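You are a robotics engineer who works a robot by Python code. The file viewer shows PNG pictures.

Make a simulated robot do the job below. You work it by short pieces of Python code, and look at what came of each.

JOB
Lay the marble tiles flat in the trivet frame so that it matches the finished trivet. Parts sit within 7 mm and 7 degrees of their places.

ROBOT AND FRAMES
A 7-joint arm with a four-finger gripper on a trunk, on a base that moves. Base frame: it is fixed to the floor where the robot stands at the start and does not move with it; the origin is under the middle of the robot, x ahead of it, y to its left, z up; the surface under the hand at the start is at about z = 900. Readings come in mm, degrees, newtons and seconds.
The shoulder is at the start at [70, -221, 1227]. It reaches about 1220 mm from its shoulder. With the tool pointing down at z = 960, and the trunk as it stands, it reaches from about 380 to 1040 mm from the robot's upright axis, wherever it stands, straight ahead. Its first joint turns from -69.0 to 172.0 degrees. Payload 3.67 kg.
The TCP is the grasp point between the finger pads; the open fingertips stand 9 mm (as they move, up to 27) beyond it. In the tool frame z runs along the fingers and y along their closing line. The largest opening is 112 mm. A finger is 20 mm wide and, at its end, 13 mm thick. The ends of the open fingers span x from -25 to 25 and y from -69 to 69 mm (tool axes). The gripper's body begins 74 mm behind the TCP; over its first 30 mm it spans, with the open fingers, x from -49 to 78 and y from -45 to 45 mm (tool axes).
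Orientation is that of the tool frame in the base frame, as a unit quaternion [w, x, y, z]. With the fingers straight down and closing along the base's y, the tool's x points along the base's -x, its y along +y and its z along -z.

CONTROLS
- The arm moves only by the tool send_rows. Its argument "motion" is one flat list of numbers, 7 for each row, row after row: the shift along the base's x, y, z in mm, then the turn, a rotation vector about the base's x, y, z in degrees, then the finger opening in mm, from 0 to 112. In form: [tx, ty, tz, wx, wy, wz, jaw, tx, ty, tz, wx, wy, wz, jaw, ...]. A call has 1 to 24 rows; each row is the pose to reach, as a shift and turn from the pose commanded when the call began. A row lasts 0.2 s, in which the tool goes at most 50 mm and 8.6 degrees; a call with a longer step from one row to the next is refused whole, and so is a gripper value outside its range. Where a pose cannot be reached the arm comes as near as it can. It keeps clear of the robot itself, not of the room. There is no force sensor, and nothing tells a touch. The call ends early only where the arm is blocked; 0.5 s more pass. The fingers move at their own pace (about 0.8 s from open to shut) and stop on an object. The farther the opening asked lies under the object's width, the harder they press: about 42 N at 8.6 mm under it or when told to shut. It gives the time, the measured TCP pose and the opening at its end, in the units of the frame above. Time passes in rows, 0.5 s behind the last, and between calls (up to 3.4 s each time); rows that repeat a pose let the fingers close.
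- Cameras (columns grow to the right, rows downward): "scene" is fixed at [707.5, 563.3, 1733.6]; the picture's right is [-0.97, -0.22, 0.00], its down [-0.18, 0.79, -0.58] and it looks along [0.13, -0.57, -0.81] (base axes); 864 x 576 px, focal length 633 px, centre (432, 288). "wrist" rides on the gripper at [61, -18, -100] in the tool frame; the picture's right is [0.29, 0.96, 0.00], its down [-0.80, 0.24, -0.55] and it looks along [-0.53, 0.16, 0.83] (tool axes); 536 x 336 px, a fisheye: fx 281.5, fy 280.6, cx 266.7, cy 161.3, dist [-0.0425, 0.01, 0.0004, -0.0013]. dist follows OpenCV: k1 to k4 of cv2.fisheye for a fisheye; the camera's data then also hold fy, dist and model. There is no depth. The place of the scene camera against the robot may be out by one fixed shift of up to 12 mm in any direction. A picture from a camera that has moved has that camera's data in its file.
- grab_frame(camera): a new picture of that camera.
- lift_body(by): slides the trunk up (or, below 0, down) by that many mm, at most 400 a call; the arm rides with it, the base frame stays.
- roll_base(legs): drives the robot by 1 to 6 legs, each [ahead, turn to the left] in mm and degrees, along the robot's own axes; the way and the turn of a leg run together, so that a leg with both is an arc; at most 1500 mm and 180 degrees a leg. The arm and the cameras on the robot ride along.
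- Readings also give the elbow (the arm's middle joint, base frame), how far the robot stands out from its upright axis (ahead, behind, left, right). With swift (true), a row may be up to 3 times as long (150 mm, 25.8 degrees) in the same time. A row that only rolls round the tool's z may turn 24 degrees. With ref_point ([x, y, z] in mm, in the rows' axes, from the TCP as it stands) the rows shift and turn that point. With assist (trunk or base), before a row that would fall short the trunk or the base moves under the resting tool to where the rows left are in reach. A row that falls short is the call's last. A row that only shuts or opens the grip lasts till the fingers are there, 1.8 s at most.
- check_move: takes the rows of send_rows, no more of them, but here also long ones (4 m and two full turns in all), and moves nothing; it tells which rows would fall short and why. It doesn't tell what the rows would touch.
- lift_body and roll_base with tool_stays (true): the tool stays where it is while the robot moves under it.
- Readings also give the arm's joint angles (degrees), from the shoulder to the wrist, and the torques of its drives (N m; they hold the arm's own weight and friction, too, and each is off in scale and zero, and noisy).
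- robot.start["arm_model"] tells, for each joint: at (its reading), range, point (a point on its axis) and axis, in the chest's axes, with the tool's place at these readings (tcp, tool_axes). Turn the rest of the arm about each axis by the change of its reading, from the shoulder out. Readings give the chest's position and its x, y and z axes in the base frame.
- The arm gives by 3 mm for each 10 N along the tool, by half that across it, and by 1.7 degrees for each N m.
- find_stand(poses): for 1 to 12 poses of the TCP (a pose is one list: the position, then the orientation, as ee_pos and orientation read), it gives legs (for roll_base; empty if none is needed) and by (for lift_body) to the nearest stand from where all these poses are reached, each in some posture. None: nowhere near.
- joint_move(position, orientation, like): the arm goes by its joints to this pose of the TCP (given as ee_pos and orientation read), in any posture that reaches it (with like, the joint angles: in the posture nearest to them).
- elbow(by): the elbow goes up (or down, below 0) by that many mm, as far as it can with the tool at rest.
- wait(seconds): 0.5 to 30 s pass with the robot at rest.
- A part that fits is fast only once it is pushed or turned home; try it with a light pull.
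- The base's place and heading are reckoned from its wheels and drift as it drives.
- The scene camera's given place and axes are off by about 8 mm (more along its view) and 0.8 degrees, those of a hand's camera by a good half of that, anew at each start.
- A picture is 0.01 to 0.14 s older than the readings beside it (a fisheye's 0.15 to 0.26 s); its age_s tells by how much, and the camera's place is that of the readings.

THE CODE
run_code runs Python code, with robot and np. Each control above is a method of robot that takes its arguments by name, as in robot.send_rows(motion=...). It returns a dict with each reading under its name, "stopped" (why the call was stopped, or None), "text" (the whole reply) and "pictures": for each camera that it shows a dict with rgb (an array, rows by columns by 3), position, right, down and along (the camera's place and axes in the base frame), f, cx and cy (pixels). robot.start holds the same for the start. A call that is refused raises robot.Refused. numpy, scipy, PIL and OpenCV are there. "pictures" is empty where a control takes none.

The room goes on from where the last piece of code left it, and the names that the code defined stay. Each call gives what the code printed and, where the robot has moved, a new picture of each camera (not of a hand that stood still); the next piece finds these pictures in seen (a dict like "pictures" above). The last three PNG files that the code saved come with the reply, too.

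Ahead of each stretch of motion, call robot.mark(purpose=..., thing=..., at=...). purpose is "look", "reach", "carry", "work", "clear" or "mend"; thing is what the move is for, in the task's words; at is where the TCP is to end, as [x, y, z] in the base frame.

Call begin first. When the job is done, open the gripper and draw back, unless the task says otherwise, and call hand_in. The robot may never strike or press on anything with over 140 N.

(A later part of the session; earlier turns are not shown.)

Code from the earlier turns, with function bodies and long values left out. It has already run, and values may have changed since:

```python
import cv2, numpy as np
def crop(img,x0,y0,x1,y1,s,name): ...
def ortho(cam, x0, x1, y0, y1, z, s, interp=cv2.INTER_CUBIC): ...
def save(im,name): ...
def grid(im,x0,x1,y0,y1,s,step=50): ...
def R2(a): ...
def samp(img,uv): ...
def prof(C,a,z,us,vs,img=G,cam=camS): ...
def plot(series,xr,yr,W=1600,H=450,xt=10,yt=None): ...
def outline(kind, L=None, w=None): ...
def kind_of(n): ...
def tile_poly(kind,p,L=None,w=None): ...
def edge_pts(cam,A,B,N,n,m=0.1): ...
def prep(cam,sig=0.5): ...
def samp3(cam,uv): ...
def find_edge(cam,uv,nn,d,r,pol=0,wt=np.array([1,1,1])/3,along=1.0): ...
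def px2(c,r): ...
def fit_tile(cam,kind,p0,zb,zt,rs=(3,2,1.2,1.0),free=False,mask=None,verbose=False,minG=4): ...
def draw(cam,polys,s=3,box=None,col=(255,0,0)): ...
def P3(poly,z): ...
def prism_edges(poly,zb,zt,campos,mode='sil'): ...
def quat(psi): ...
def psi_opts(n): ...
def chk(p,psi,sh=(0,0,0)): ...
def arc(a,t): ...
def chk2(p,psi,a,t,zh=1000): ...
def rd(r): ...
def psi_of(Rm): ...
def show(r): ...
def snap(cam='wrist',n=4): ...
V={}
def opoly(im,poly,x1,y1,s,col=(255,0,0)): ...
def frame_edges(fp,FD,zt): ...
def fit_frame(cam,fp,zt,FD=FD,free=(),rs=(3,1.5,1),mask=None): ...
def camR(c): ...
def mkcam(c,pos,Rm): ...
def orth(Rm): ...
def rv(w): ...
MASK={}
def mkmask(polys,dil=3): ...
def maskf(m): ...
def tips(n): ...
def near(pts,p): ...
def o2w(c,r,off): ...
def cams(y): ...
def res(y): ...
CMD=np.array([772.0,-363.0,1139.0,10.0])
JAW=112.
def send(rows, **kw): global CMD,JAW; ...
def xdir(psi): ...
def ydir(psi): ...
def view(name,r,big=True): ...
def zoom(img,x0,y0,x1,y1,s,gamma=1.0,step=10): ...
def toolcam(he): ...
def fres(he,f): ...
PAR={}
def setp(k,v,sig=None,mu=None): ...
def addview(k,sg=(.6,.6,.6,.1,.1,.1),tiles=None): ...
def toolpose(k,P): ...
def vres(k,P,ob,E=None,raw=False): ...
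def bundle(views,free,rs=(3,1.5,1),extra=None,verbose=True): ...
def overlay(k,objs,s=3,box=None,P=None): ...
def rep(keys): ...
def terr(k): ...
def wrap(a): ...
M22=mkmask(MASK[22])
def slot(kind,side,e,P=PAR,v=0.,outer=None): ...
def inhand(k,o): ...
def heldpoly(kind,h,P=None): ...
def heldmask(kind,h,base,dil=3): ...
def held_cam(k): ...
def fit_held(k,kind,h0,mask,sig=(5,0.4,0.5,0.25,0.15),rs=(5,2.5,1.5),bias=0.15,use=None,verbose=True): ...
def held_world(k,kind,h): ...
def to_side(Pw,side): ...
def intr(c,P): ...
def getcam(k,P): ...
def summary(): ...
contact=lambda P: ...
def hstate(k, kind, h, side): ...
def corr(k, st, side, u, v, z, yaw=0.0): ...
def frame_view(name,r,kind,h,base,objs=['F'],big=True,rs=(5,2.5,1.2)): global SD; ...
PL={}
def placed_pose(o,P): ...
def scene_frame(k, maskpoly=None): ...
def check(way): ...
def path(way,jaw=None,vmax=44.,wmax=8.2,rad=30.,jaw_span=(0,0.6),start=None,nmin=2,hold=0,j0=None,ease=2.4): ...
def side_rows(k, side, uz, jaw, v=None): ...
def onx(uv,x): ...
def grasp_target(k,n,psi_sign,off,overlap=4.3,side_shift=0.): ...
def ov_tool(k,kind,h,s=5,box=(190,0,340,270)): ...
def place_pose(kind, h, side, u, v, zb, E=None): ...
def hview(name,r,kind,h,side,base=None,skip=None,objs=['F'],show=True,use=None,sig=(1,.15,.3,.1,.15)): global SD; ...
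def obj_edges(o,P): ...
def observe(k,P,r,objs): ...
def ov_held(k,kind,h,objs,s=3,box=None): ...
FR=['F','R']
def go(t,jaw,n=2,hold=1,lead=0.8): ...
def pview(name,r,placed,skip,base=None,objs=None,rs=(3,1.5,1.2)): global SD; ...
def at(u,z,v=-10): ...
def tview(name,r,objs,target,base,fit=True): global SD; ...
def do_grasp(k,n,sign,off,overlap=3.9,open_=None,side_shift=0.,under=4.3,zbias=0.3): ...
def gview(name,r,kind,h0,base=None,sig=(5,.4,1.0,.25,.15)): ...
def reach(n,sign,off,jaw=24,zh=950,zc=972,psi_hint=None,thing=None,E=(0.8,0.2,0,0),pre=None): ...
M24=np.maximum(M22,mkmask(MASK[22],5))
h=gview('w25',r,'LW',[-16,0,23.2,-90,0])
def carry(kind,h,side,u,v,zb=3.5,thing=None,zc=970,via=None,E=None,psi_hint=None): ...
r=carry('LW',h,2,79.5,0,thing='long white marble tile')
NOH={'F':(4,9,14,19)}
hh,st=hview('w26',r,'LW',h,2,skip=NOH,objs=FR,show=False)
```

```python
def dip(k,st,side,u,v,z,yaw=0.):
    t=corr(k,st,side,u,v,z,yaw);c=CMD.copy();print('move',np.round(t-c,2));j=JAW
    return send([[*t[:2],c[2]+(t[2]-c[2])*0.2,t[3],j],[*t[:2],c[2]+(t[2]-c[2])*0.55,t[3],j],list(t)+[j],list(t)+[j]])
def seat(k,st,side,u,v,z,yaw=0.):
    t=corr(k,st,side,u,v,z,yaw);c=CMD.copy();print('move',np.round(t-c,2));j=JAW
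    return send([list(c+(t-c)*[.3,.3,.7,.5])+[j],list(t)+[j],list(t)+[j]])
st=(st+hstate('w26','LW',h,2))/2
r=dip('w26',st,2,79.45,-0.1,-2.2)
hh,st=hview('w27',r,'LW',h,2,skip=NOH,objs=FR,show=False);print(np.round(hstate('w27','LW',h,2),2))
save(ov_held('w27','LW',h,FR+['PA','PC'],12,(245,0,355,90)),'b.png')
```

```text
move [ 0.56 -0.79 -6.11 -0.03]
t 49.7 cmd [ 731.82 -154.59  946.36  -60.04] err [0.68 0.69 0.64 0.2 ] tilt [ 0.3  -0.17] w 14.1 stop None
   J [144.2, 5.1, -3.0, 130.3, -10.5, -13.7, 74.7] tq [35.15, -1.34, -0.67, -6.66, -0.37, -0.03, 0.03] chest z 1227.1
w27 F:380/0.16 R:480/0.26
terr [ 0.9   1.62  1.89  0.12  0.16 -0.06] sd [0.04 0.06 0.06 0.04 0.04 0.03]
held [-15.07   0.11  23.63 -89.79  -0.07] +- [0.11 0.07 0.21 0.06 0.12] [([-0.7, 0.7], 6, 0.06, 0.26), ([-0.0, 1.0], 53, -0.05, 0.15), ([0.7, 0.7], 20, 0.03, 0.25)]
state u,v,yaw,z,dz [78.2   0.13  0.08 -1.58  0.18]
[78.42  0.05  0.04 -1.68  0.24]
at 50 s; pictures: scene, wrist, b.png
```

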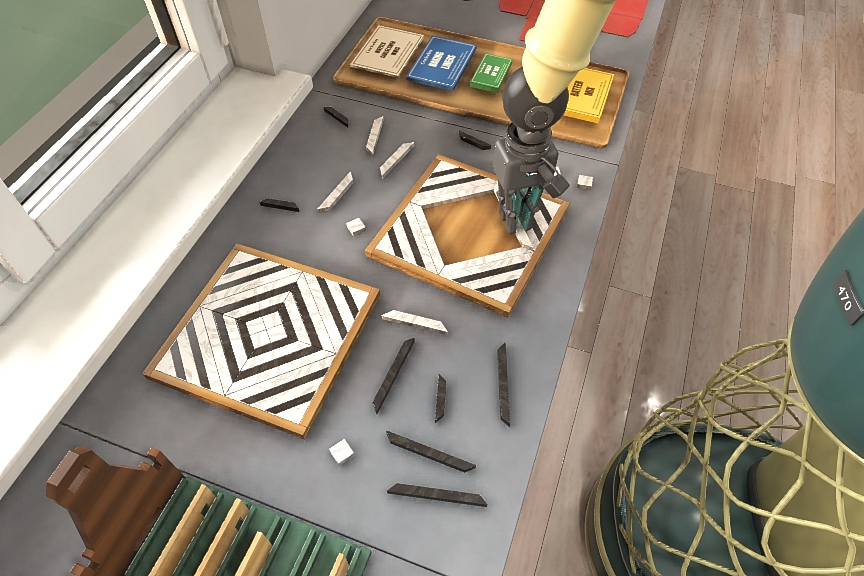

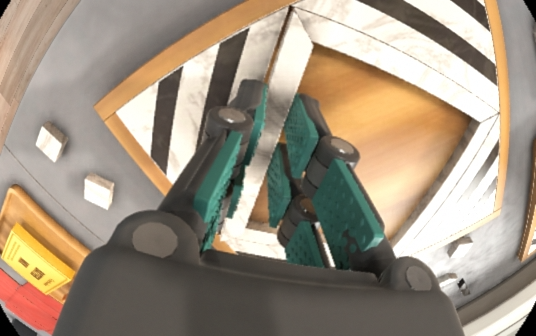

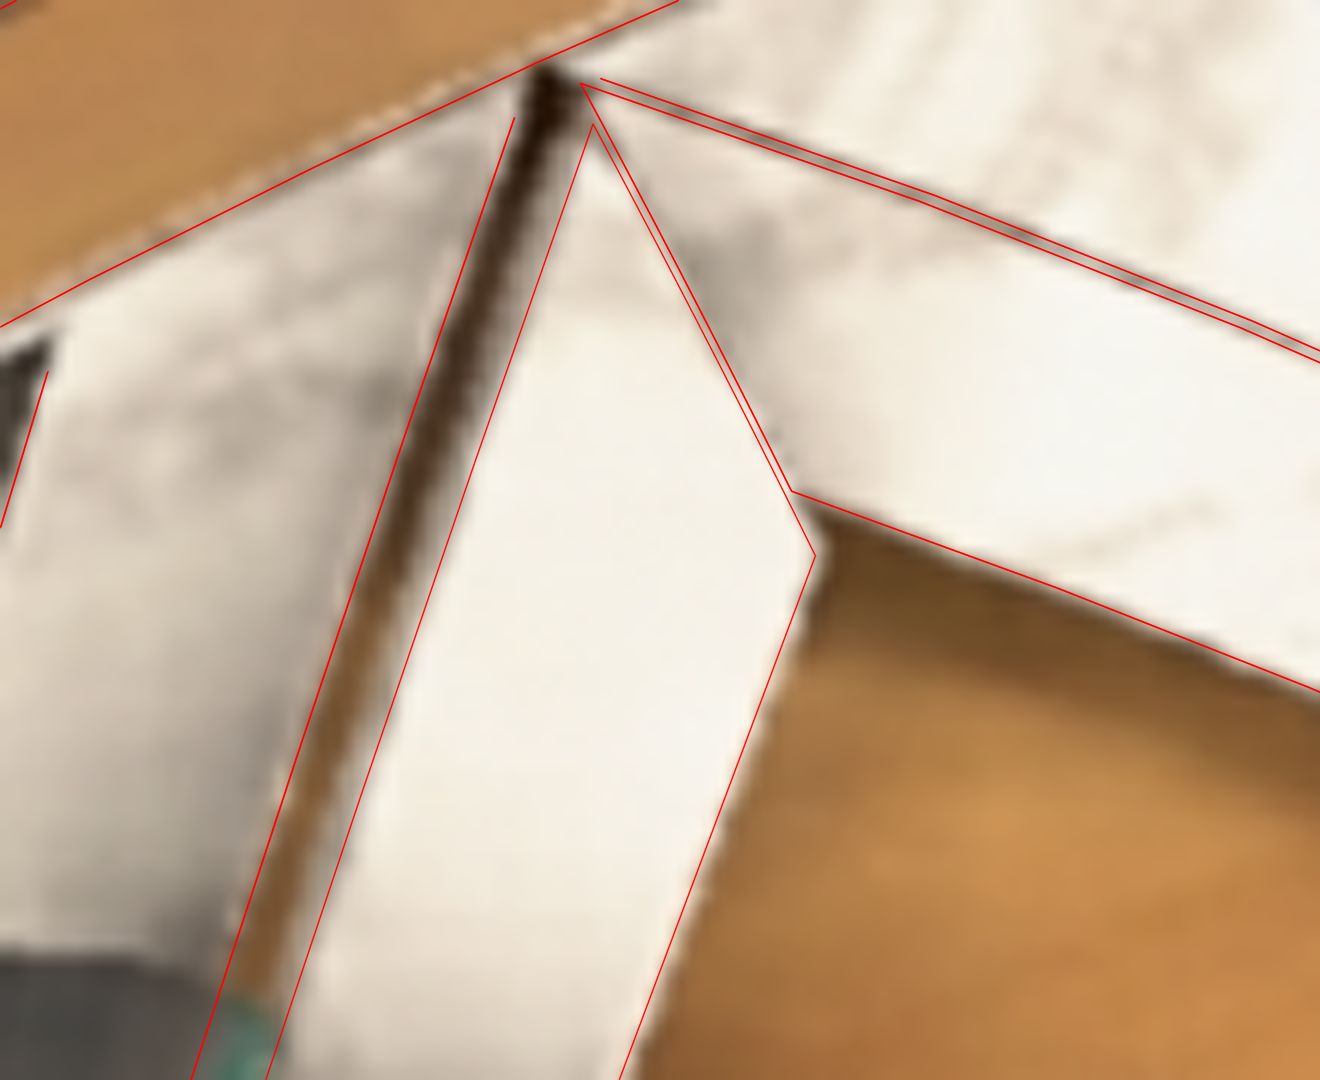

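```python
r=seat('w27',st,2,81.3,0,-5.0)
hh,st=hview('w28',r,'LW',h,2,skip=NOH,objs=FR,show=False);print(np.round(hstate('w28','LW',h,2),2))
def release(thing,jaw=22):
    robot.mark(purpose='clear',thing=thing,at=[float(v) for v in CMD[:3]])
    return send([list(CMD)+[jaw],list(CMD)+[jaw]])
if st[3]<-3.5 and abs(st[0]-80.3)<0.7:
    r=release('long white marble tile')
    PL['PD']=('LW',2);setp('PD',[80.3,0,0],[2,2,1])
    pview('w29',r,['PA','PB','PC','PD'],{'F':(4,9,14,19),'PA':(0,1,3),'PB':(0,1,3),'PC':(0,1,3),'PD':(0,1,3)})
    save(zoom(V['w29']['rgb'],200,0,350,260,5),'a.png')
```

```text
move [-2.73 -1.42 -3.42 -0.08]
t 50.4 cmd [ 729.09 -156.01  942.94  -60.13] err [ 1.01  0.21  1.46 -0.03] tilt [0.16 0.04] w 14.1 stop None
   J [144.0, 5.2, -3.1, 130.6, -10.4, -13.1, 74.6] tq [30.99, -1.39, 0.09, -3.56, -0.36, -0.98, -0.02] chest z 1227.2
w28 F:357/0.17 R:480/0.26
terr [ 1.92  2.3   2.05  0.16  0.09 -0.02] sd [0.04 0.06 0.07 0.05 0.04 0.03]
held [-14.93   0.1   23.57 -89.76  -0.05] +- [0.1  0.07 0.21 0.06 0.12] [([-0.7, 0.7], 6, 0.01, 0.26), ([-0.0, 1.0], 58, -0.04, 0.16), ([0.7, 0.7], 20, -0.01, 0.14)]
state u,v,yaw,z,dz [80.09 -0.26  0.01 -4.81  0.05]
[80.29 -0.21 -0.01 -4.96  0.06]
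t 51.4 cmd [ 729.09 -156.01  942.94  -60.13] err [ 0.11 -0.09  3.06 -0.03] tilt [0. 0.] w 21.8 stop None
   J [144.1, 5.2, -3.2, 130.6, -10.4, -13.4, 74.6] tq [32.62, -2.44, 2.16, -7.0, -0.23, 0.5, 0.28] chest z 1227.2
w29 F:323/0.14 PA:14/0.15 PB:72/0.08 PC:80/0.12 PD:48/0.16 R:476/0.25
PA [80.54  0.4   0.09] +- [0.81 2.   0.85]
PB [79.71 -0.    0.03] +- [0.27 2.   0.4 ]
PC [80.24 -0.19  0.03] +- [0.06 2.   0.08]
PD [79.84 -0.    0.11] +- [0.06 2.   0.07]
terr [-0.08  1.08  2.44  0.04  0.   -0.02]
at 51 s; pictures: scene, wrist, w.png, a.png
```

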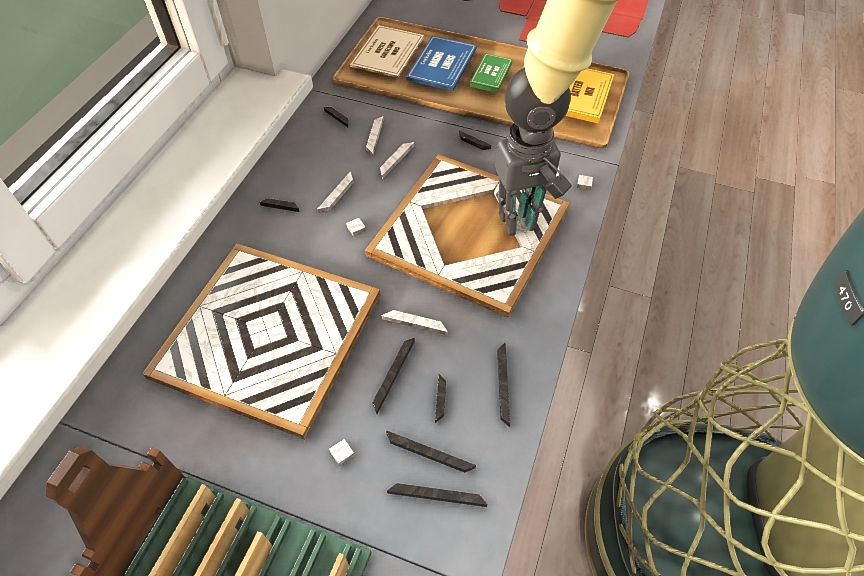

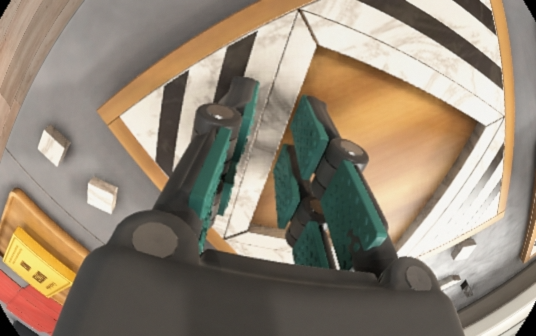

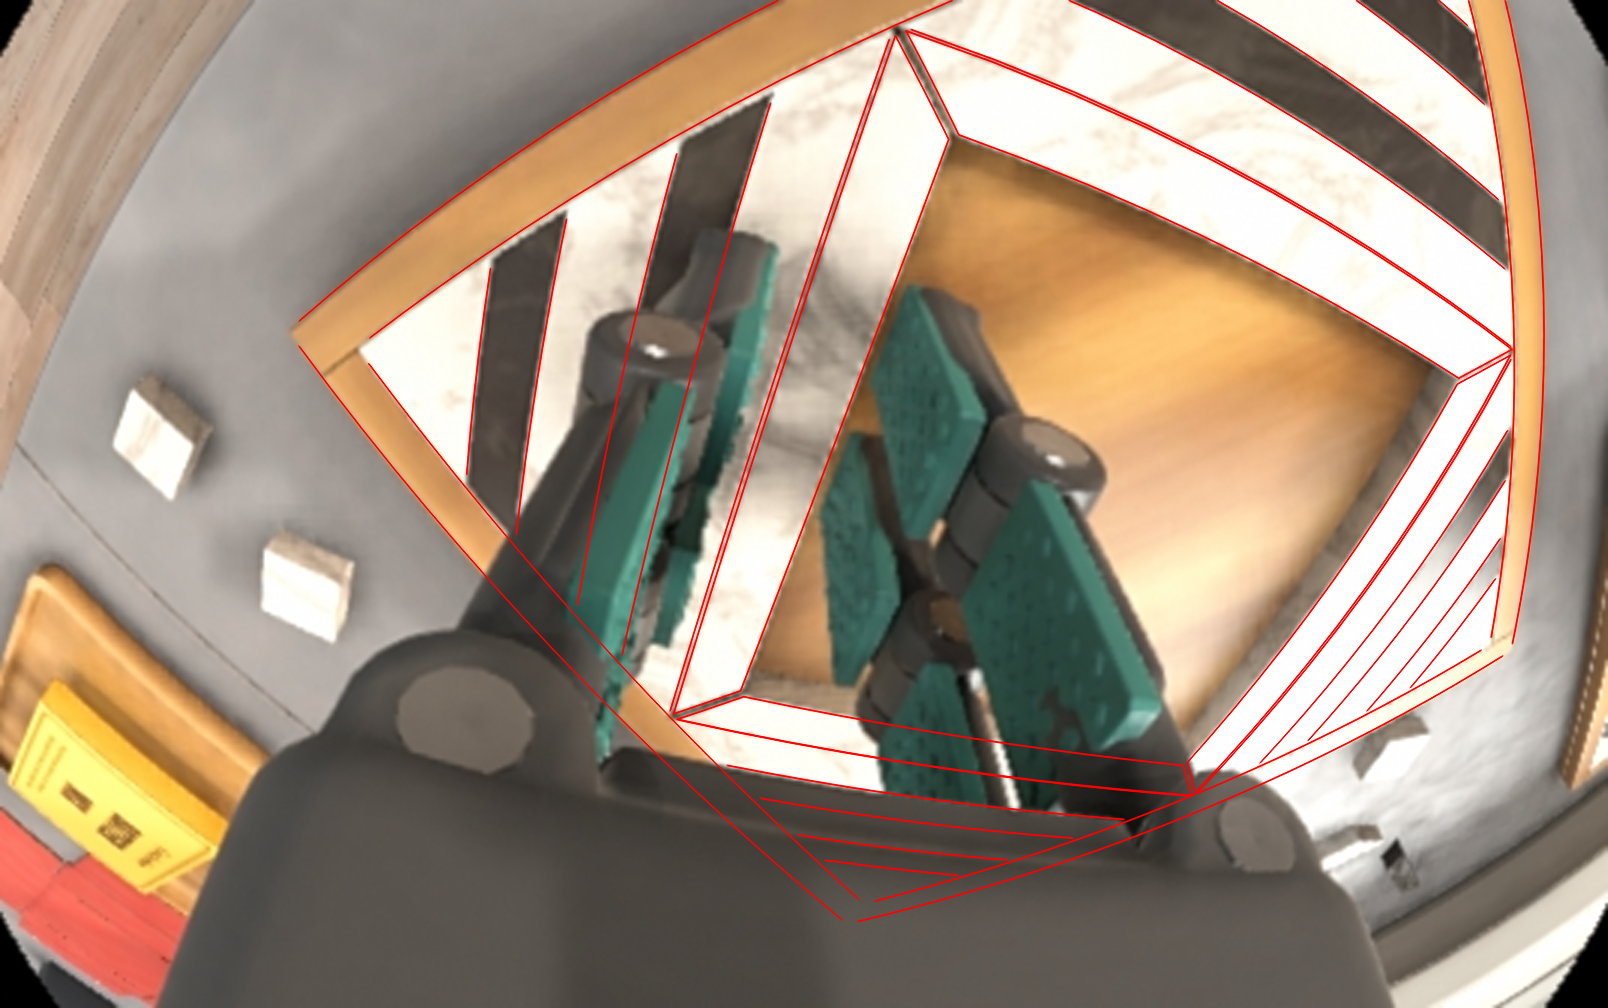

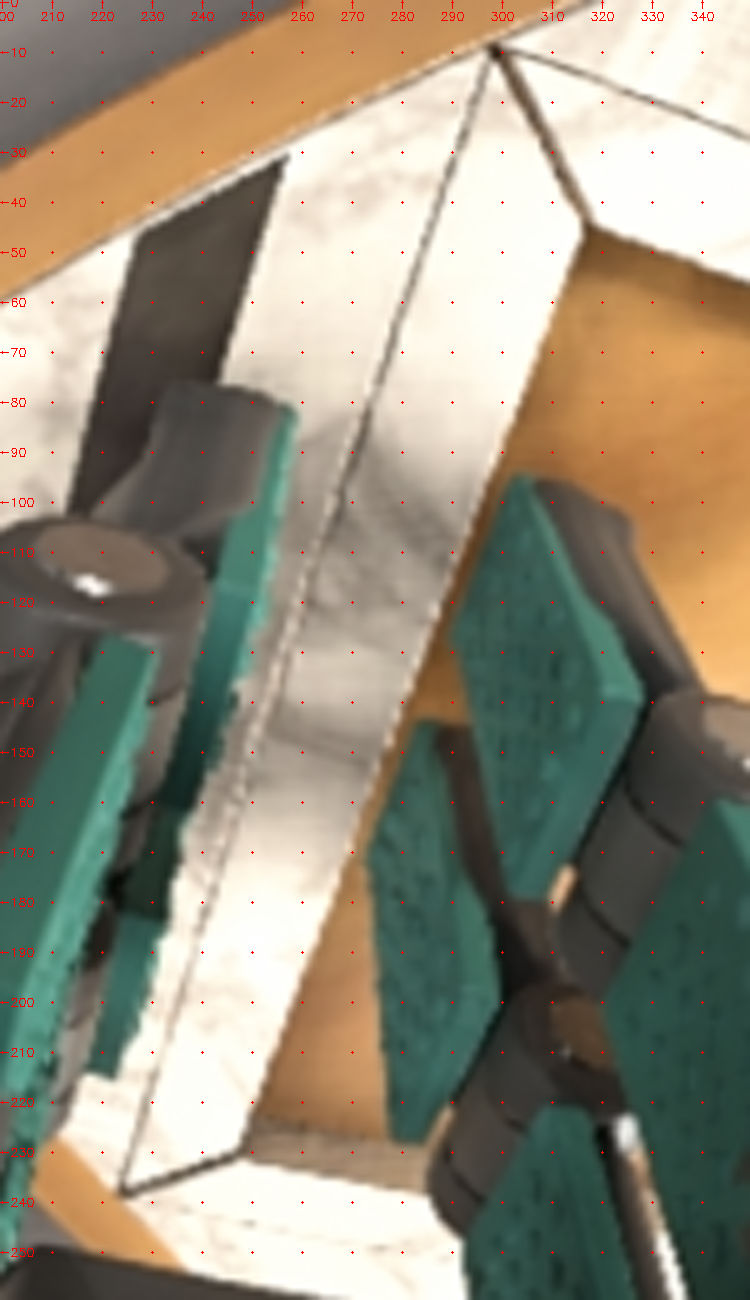

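```python
r=reach('LB3',-1,3,jaw=22,thing='long black marble tile',E=(0.5,1.8,0,0))
tview('w30',r,['LB3','LB2'],'LB3',M24)
V['s30']=snap('scene');crop(np.clip(V['s30']['rgb'],0,255).astype(np.uint8),360,145,580,320,6,'b.png')
```

```text
15 rows, psi 5.2
t 55.5 cmd [755.89 305.43 950.     5.21] err [ 0.91  0.67 -0.6  -0.17] tilt [-0.23 -0.01] w 21.5 stop None
   J [131.6, -15.0, 33.6, 97.5, -26.3, -37.2, 59.6] tq [41.33, 16.76, 4.93, -11.12, -0.38, 0.06, 0.26] chest z 1224.4
w30 LB3:121/0.25 LB2:138/0.42
terr [ 0.54  2.11  0.23  0.11 -0.29  0.09] sd [0.19 0.11 0.32 0.11 0.11 0.07] LB3 [759.   307.7   95.21] [-0.38  0.2   0.  ]
at 55 s; pictures: scene, wrist, w.png, b.png
```

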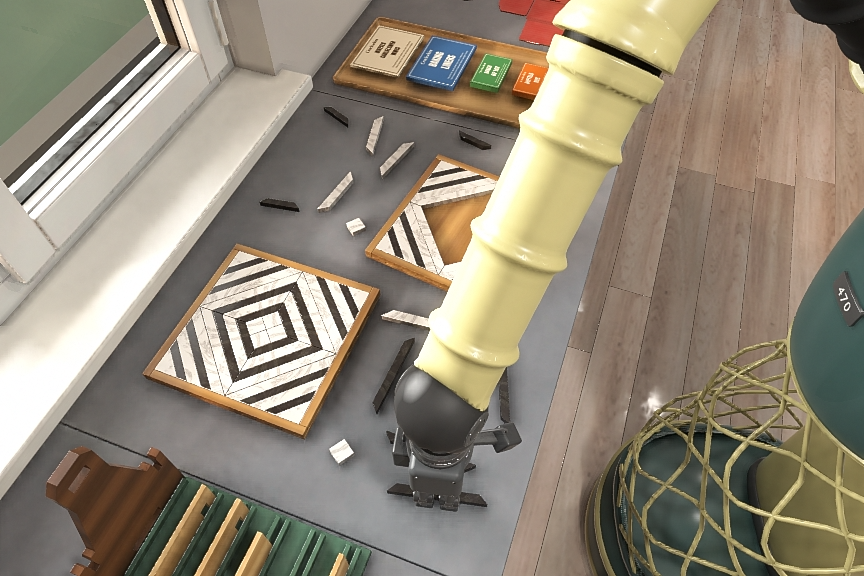

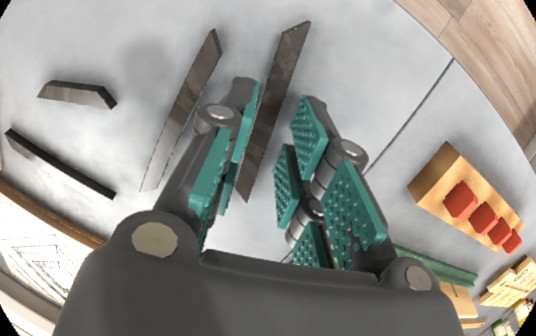

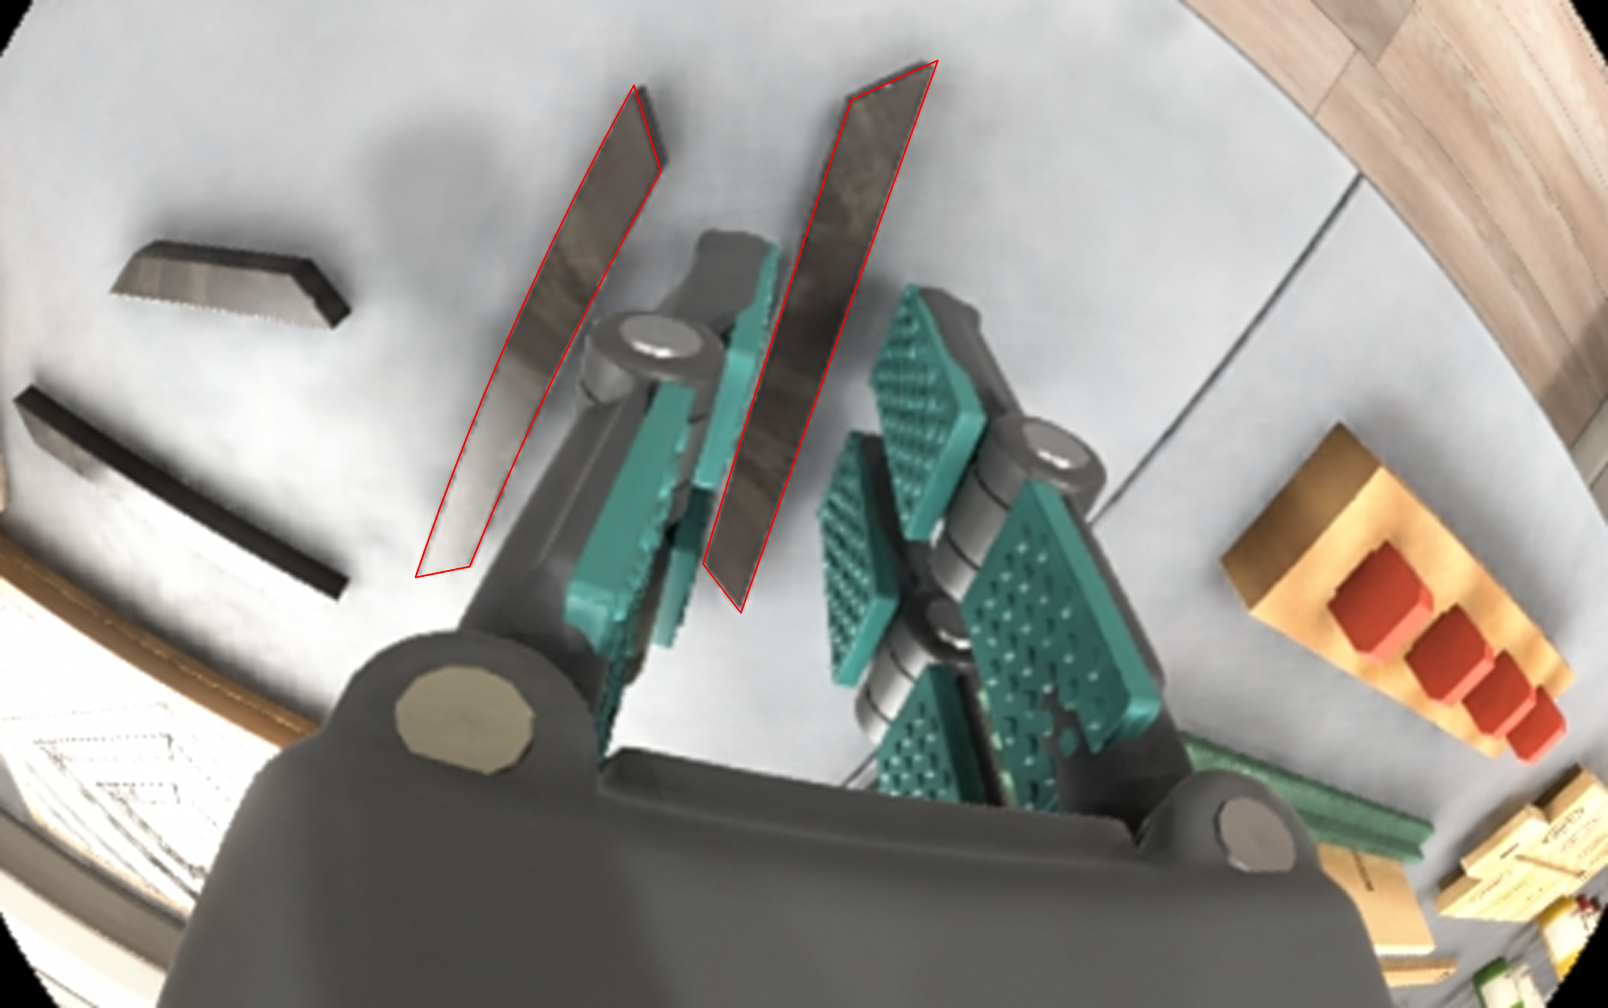

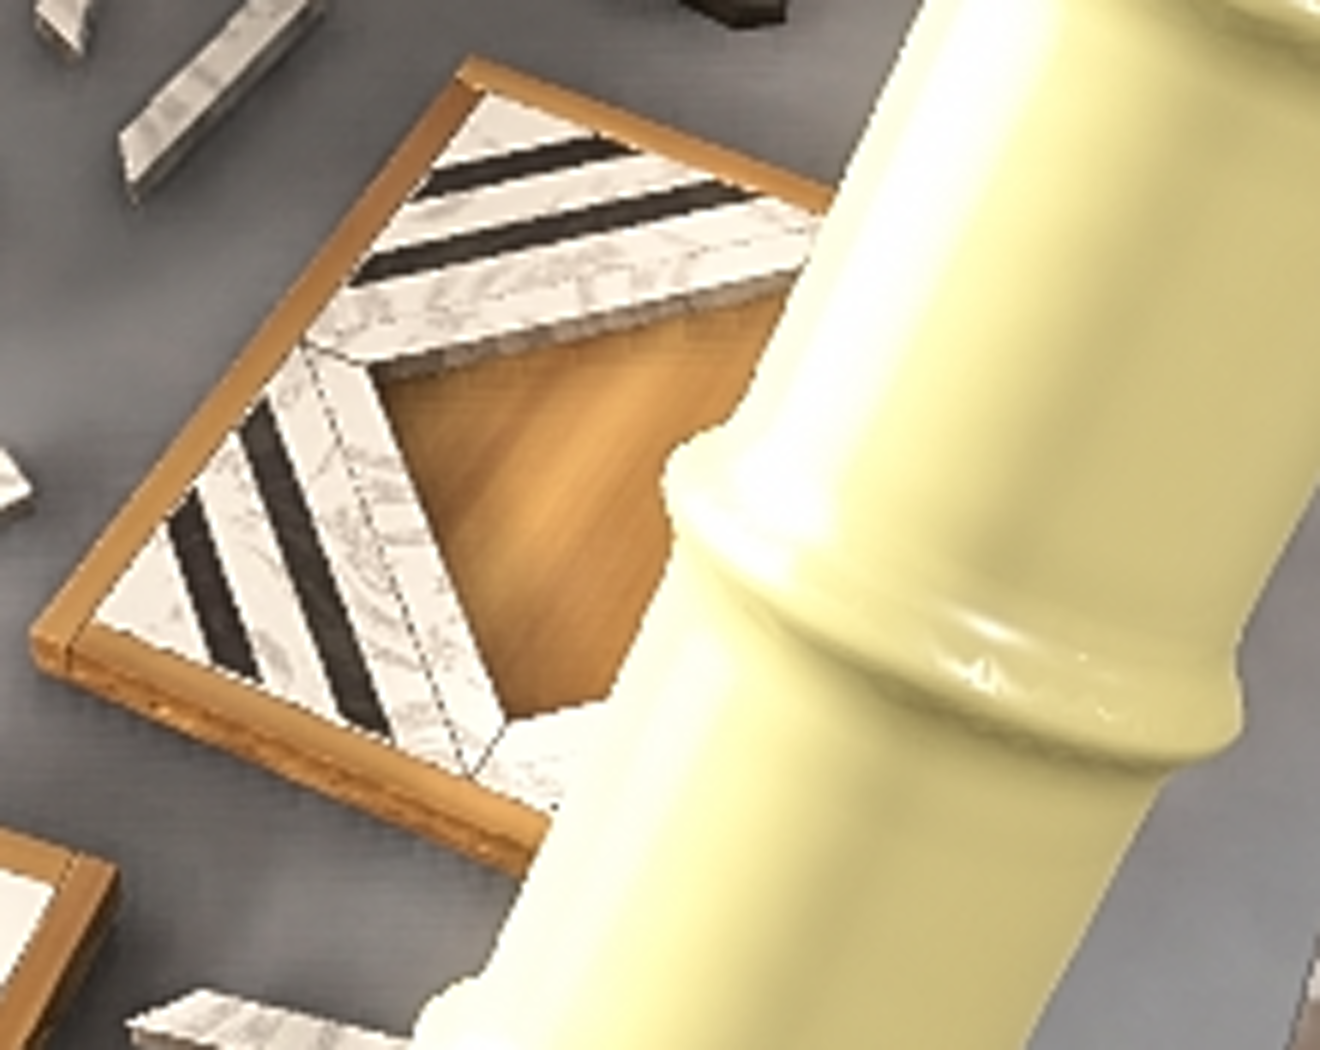

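```python
r=do_grasp('w30','LB3',-1,3,overlap=3.8,zbias=1.2)
M12=mkmask(MASK[14],4)
h=gview('w31',r,'LB',[-3,0,23.2,90,0],M12)
old=PAR['dLB'].copy()
SD=bundle({'w30':['LB3','LB2']},['vw30','bw30','LB3','LB2','dLB'],rs=(1.5,1.2));rep(['dLB','bw30']);PAR['dLB']=old
```

```text
move [ -0.42  -0.12 -19.17  -0.11]
t 57.1 cmd [755.47 305.31 930.83   5.11] err [ 1.33 -0.41  0.37 -0.06] tilt [-0.23 -0.01] w 12.2 stop None
   J [130.3, -15.8, 32.6, 97.4, -26.4, -35.7, 59.7] tq [40.44, 15.01, 5.97, -10.74, -0.25, 0.16, 0.29] chest z 1224.4
held [-2.69  0.17 22.8  90.14  0.06] +- [0.09 0.05 0.25 0.06 0.14] [([-0.0, 1.0], 53, 0.04, 0.14), ([0.7, -0.7], 16, -0.01, 0.06), ([0.0, -1.0], 13, 0.38, 0.59), ([-0.7, -0.7], 4, -0.04, 0.15)]
overlap 4.2
w30 LB3:120/0.24 LB2:142/0.41
dLB [127.51  11.28] +- [1.13 0.31]
bw30 [ 0.4  -0.38] +- [0.4  0.25]
at 57 s; pictures: scene, wrist, a.png
```

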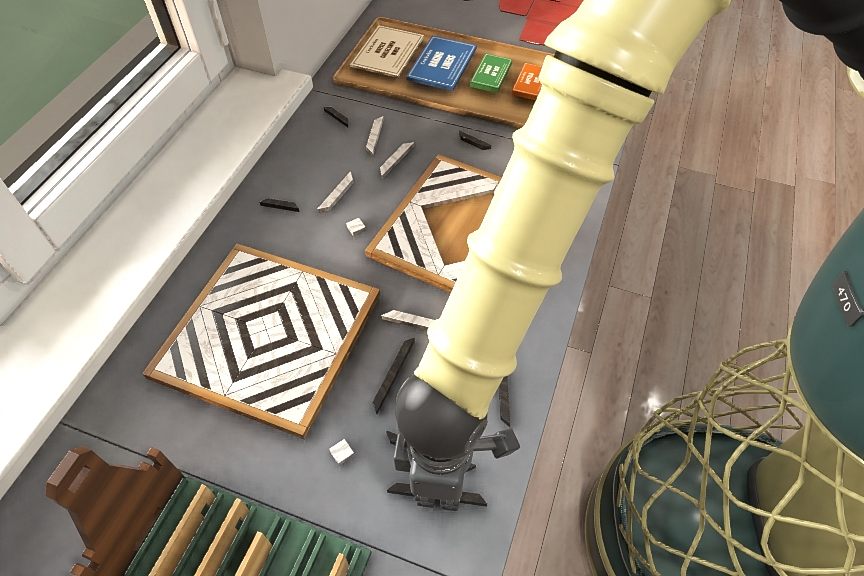

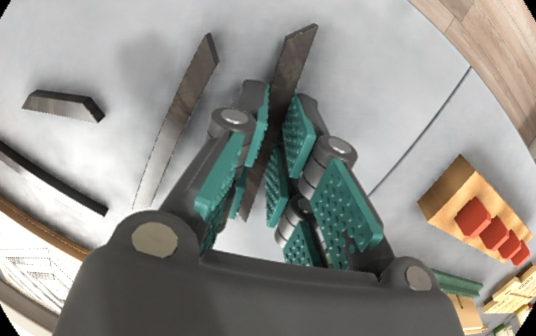

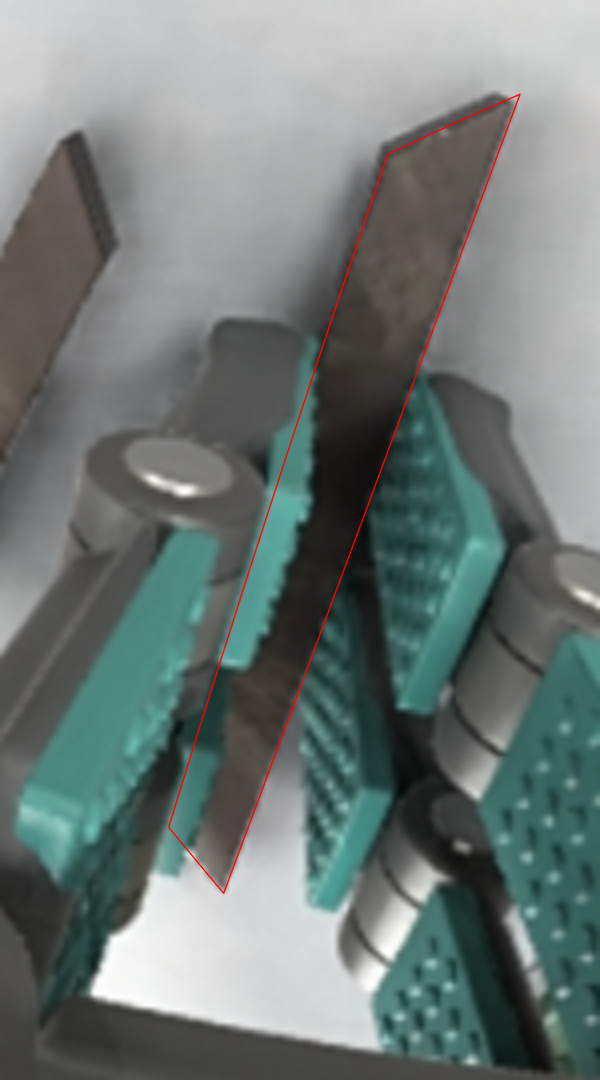

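```python
EF=np.array([1.2,0.5,1.3,0.0])
r=carry('LB',h,0,64.3,0,thing='long black marble tile')
hh,st=hview('w32',r,'LB',h,0,base=M12,skip=NOH,objs=FR,show=False);print(np.round(hstate('w32','LB',h,0),2))
RING1=['PA','PB','PC','PD']
save(ov_held('w32','LB',h,FR+RING1),'w.png')
```

```text
14 rows to [850.3 -99.7 951.2 -60.1]
t 60.4 cmd [850.34 -99.67 951.23 -60.08] err [ 2.46  0.27 -0.53  0.24] tilt [-0.04  0.16] w 12.2 stop None
   J [138.3, 6.1, 3.2, 113.3, -15.3, -25.8, 82.0] tq [40.13, -1.41, 2.82, -9.58, -0.32, -0.06, 0.23] chest z 1227.9
w32 F:350/0.20 R:395/0.24
terr [1.34 0.14 0.98 0.13 0.01 0.32] sd [0.09 0.1  0.07 0.05 0.04 0.04]
held [-3.05  0.11 23.3  90.38  0.05] +- [0.34 0.07 0.27 0.06 0.14] [([-0.0, 1.0], 57, 0.38, 0.28), ([0.0, -1.0], 12, 1.08, 0.16), ([-0.7, -0.7], 4, -0.01, 0.05)]
state u,v,yaw,z,dz [64.3  -0.6  -0.12  2.66  0.5 ]
[64.34 -0.21  0.13  3.17  0.47]
at 60 s; pictures: scene, wrist, w.png
```

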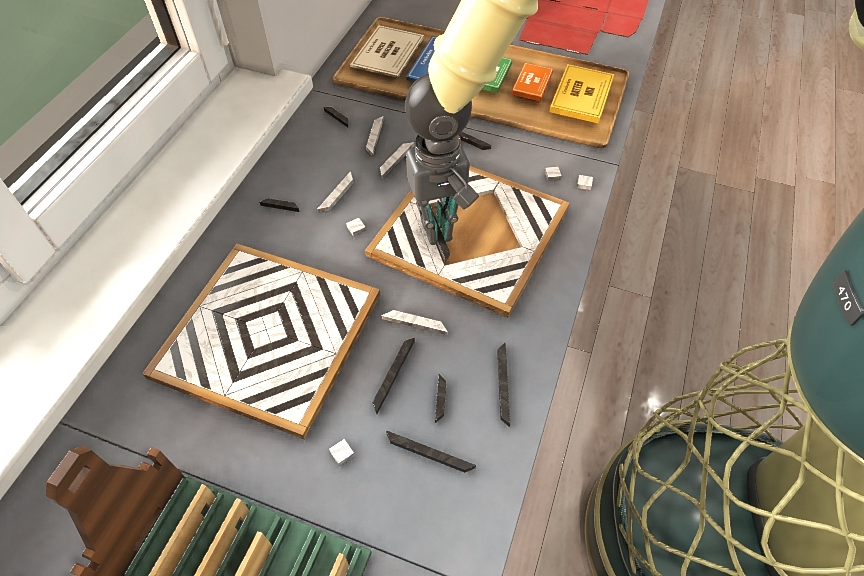

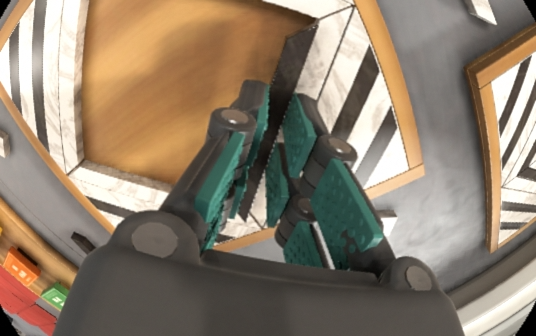

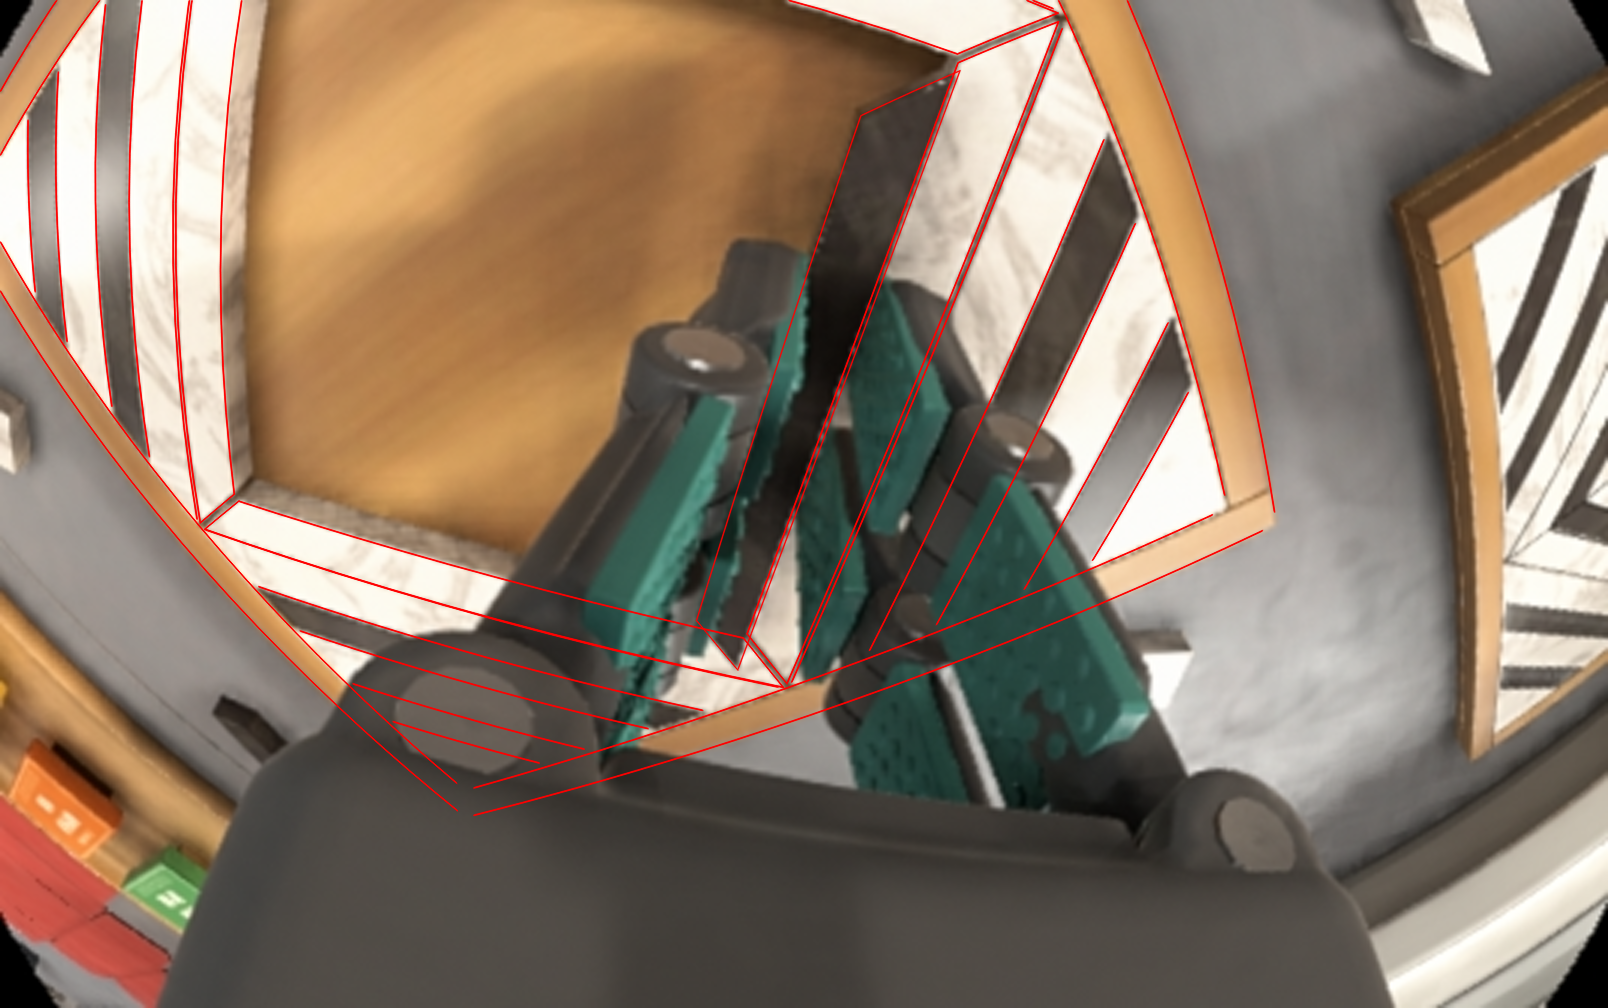

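```python
def insert(k,st,side,u0,u1,v,zend,yaw=0.):
    a=corr(k,st,side,u0,v,-2.3,yaw);b=corr(k,st,side,u1,v,zend,yaw);c=CMD.copy();j=JAW;print('move',np.round(a-c,2),np.round(b-c,2))
    return send([[*a[:2],c[2]+(a[2]-c[2])*0.25,a[3],j],[*a[:2],c[2]+(a[2]-c[2])*0.65,a[3],j],list(a+(b-a)*[0,0,.4,0])+[j],list(a+(b-a)*[.65,.65,1,1])+[j],list(b)+[j],list(b)+[j]])
def zend(h): return -(h[2]+PAR['z'][1]-28.3)
st=hstate('w32','LB',h,0)
r=insert('w32',st,0,64.5,67.2,0,zend(h)-0.3)
hh,st=hview('w33',r,'LB',h,0,base=M12,skip=NOH,objs=FR,show=False);st=hstate('w33','LB',h,0);print(np.round(st,2),zend(h))
save(ov_held('w33','LB',h,FR+RING1,6,(200,0,360,250)),'b.png')
if st[3]<-3.0 and abs(st[0]-66.5)<0.8:
    r=release('long black marble tile')
    PL['PE']=('LB',0);setp('PE',[66.4,0,0],[2,2,1])
    pview('w34',r,['PE'],{'F':(4,9,14,19),'PE':(0,)})
    save(zoom(V['w34']['rgb'],200,0,350,260,5),'a.png')
```

```text
move [ 0.03  0.28 -5.47 -0.13] [ 2.37  1.62 -7.66 -0.13]
t 61.6 cmd [852.71 -98.05 943.57 -60.21] err [ 0.89 -1.45  0.53 -0.05] tilt [-0.1   0.06] w 12.2 stop None
   J [137.5, 5.8, 3.2, 112.9, -15.0, -25.4, 82.3] tq [40.08, -0.02, 2.11, -10.61, -0.34, 0.74, 0.31] chest z 1228.0
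w33 F:316/0.18 R:381/0.24
terr [ 0.58  0.11  1.11 -0.13 -0.04  0.2 ] sd [0.09 0.09 0.07 0.05 0.04 0.04]
held [-2.66  0.08 23.31 90.36  0.04] +- [1.   0.07 0.28 0.06 0.15] [([-0.0, 1.0], 56, 0.32, 0.23), ([0.0, -1.0], 10, 1.0, 0.24)]
state u,v,yaw,z,dz [66.36  0.29 -0.49 -4.88  0.34]
[66.45  0.28 -0.26 -4.36  0.29] -4.196736216166112
t 62.4 cmd [852.71 -98.05 943.57 -60.21] err [ 1.19 -1.05  1.53 -0.05] tilt [0. 0.] w 21.2 stop None
   J [137.5, 5.8, 3.1, 112.8, -15.0, -25.5, 82.2] tq [38.39, 0.1, 2.25, -9.99, -0.4, 0.59, 0.06] chest z 1227.4
w34 F:318/0.18 PE:31/0.36 R:390/0.27
PE [66.92  0.2   0.73] +- [0.29 0.16 0.35]
terr [ 1.33  0.06  1.63 -0.1  -0.    0.19]
at 62 s; pictures: scene, wrist, b.png, w.png, a.png
```

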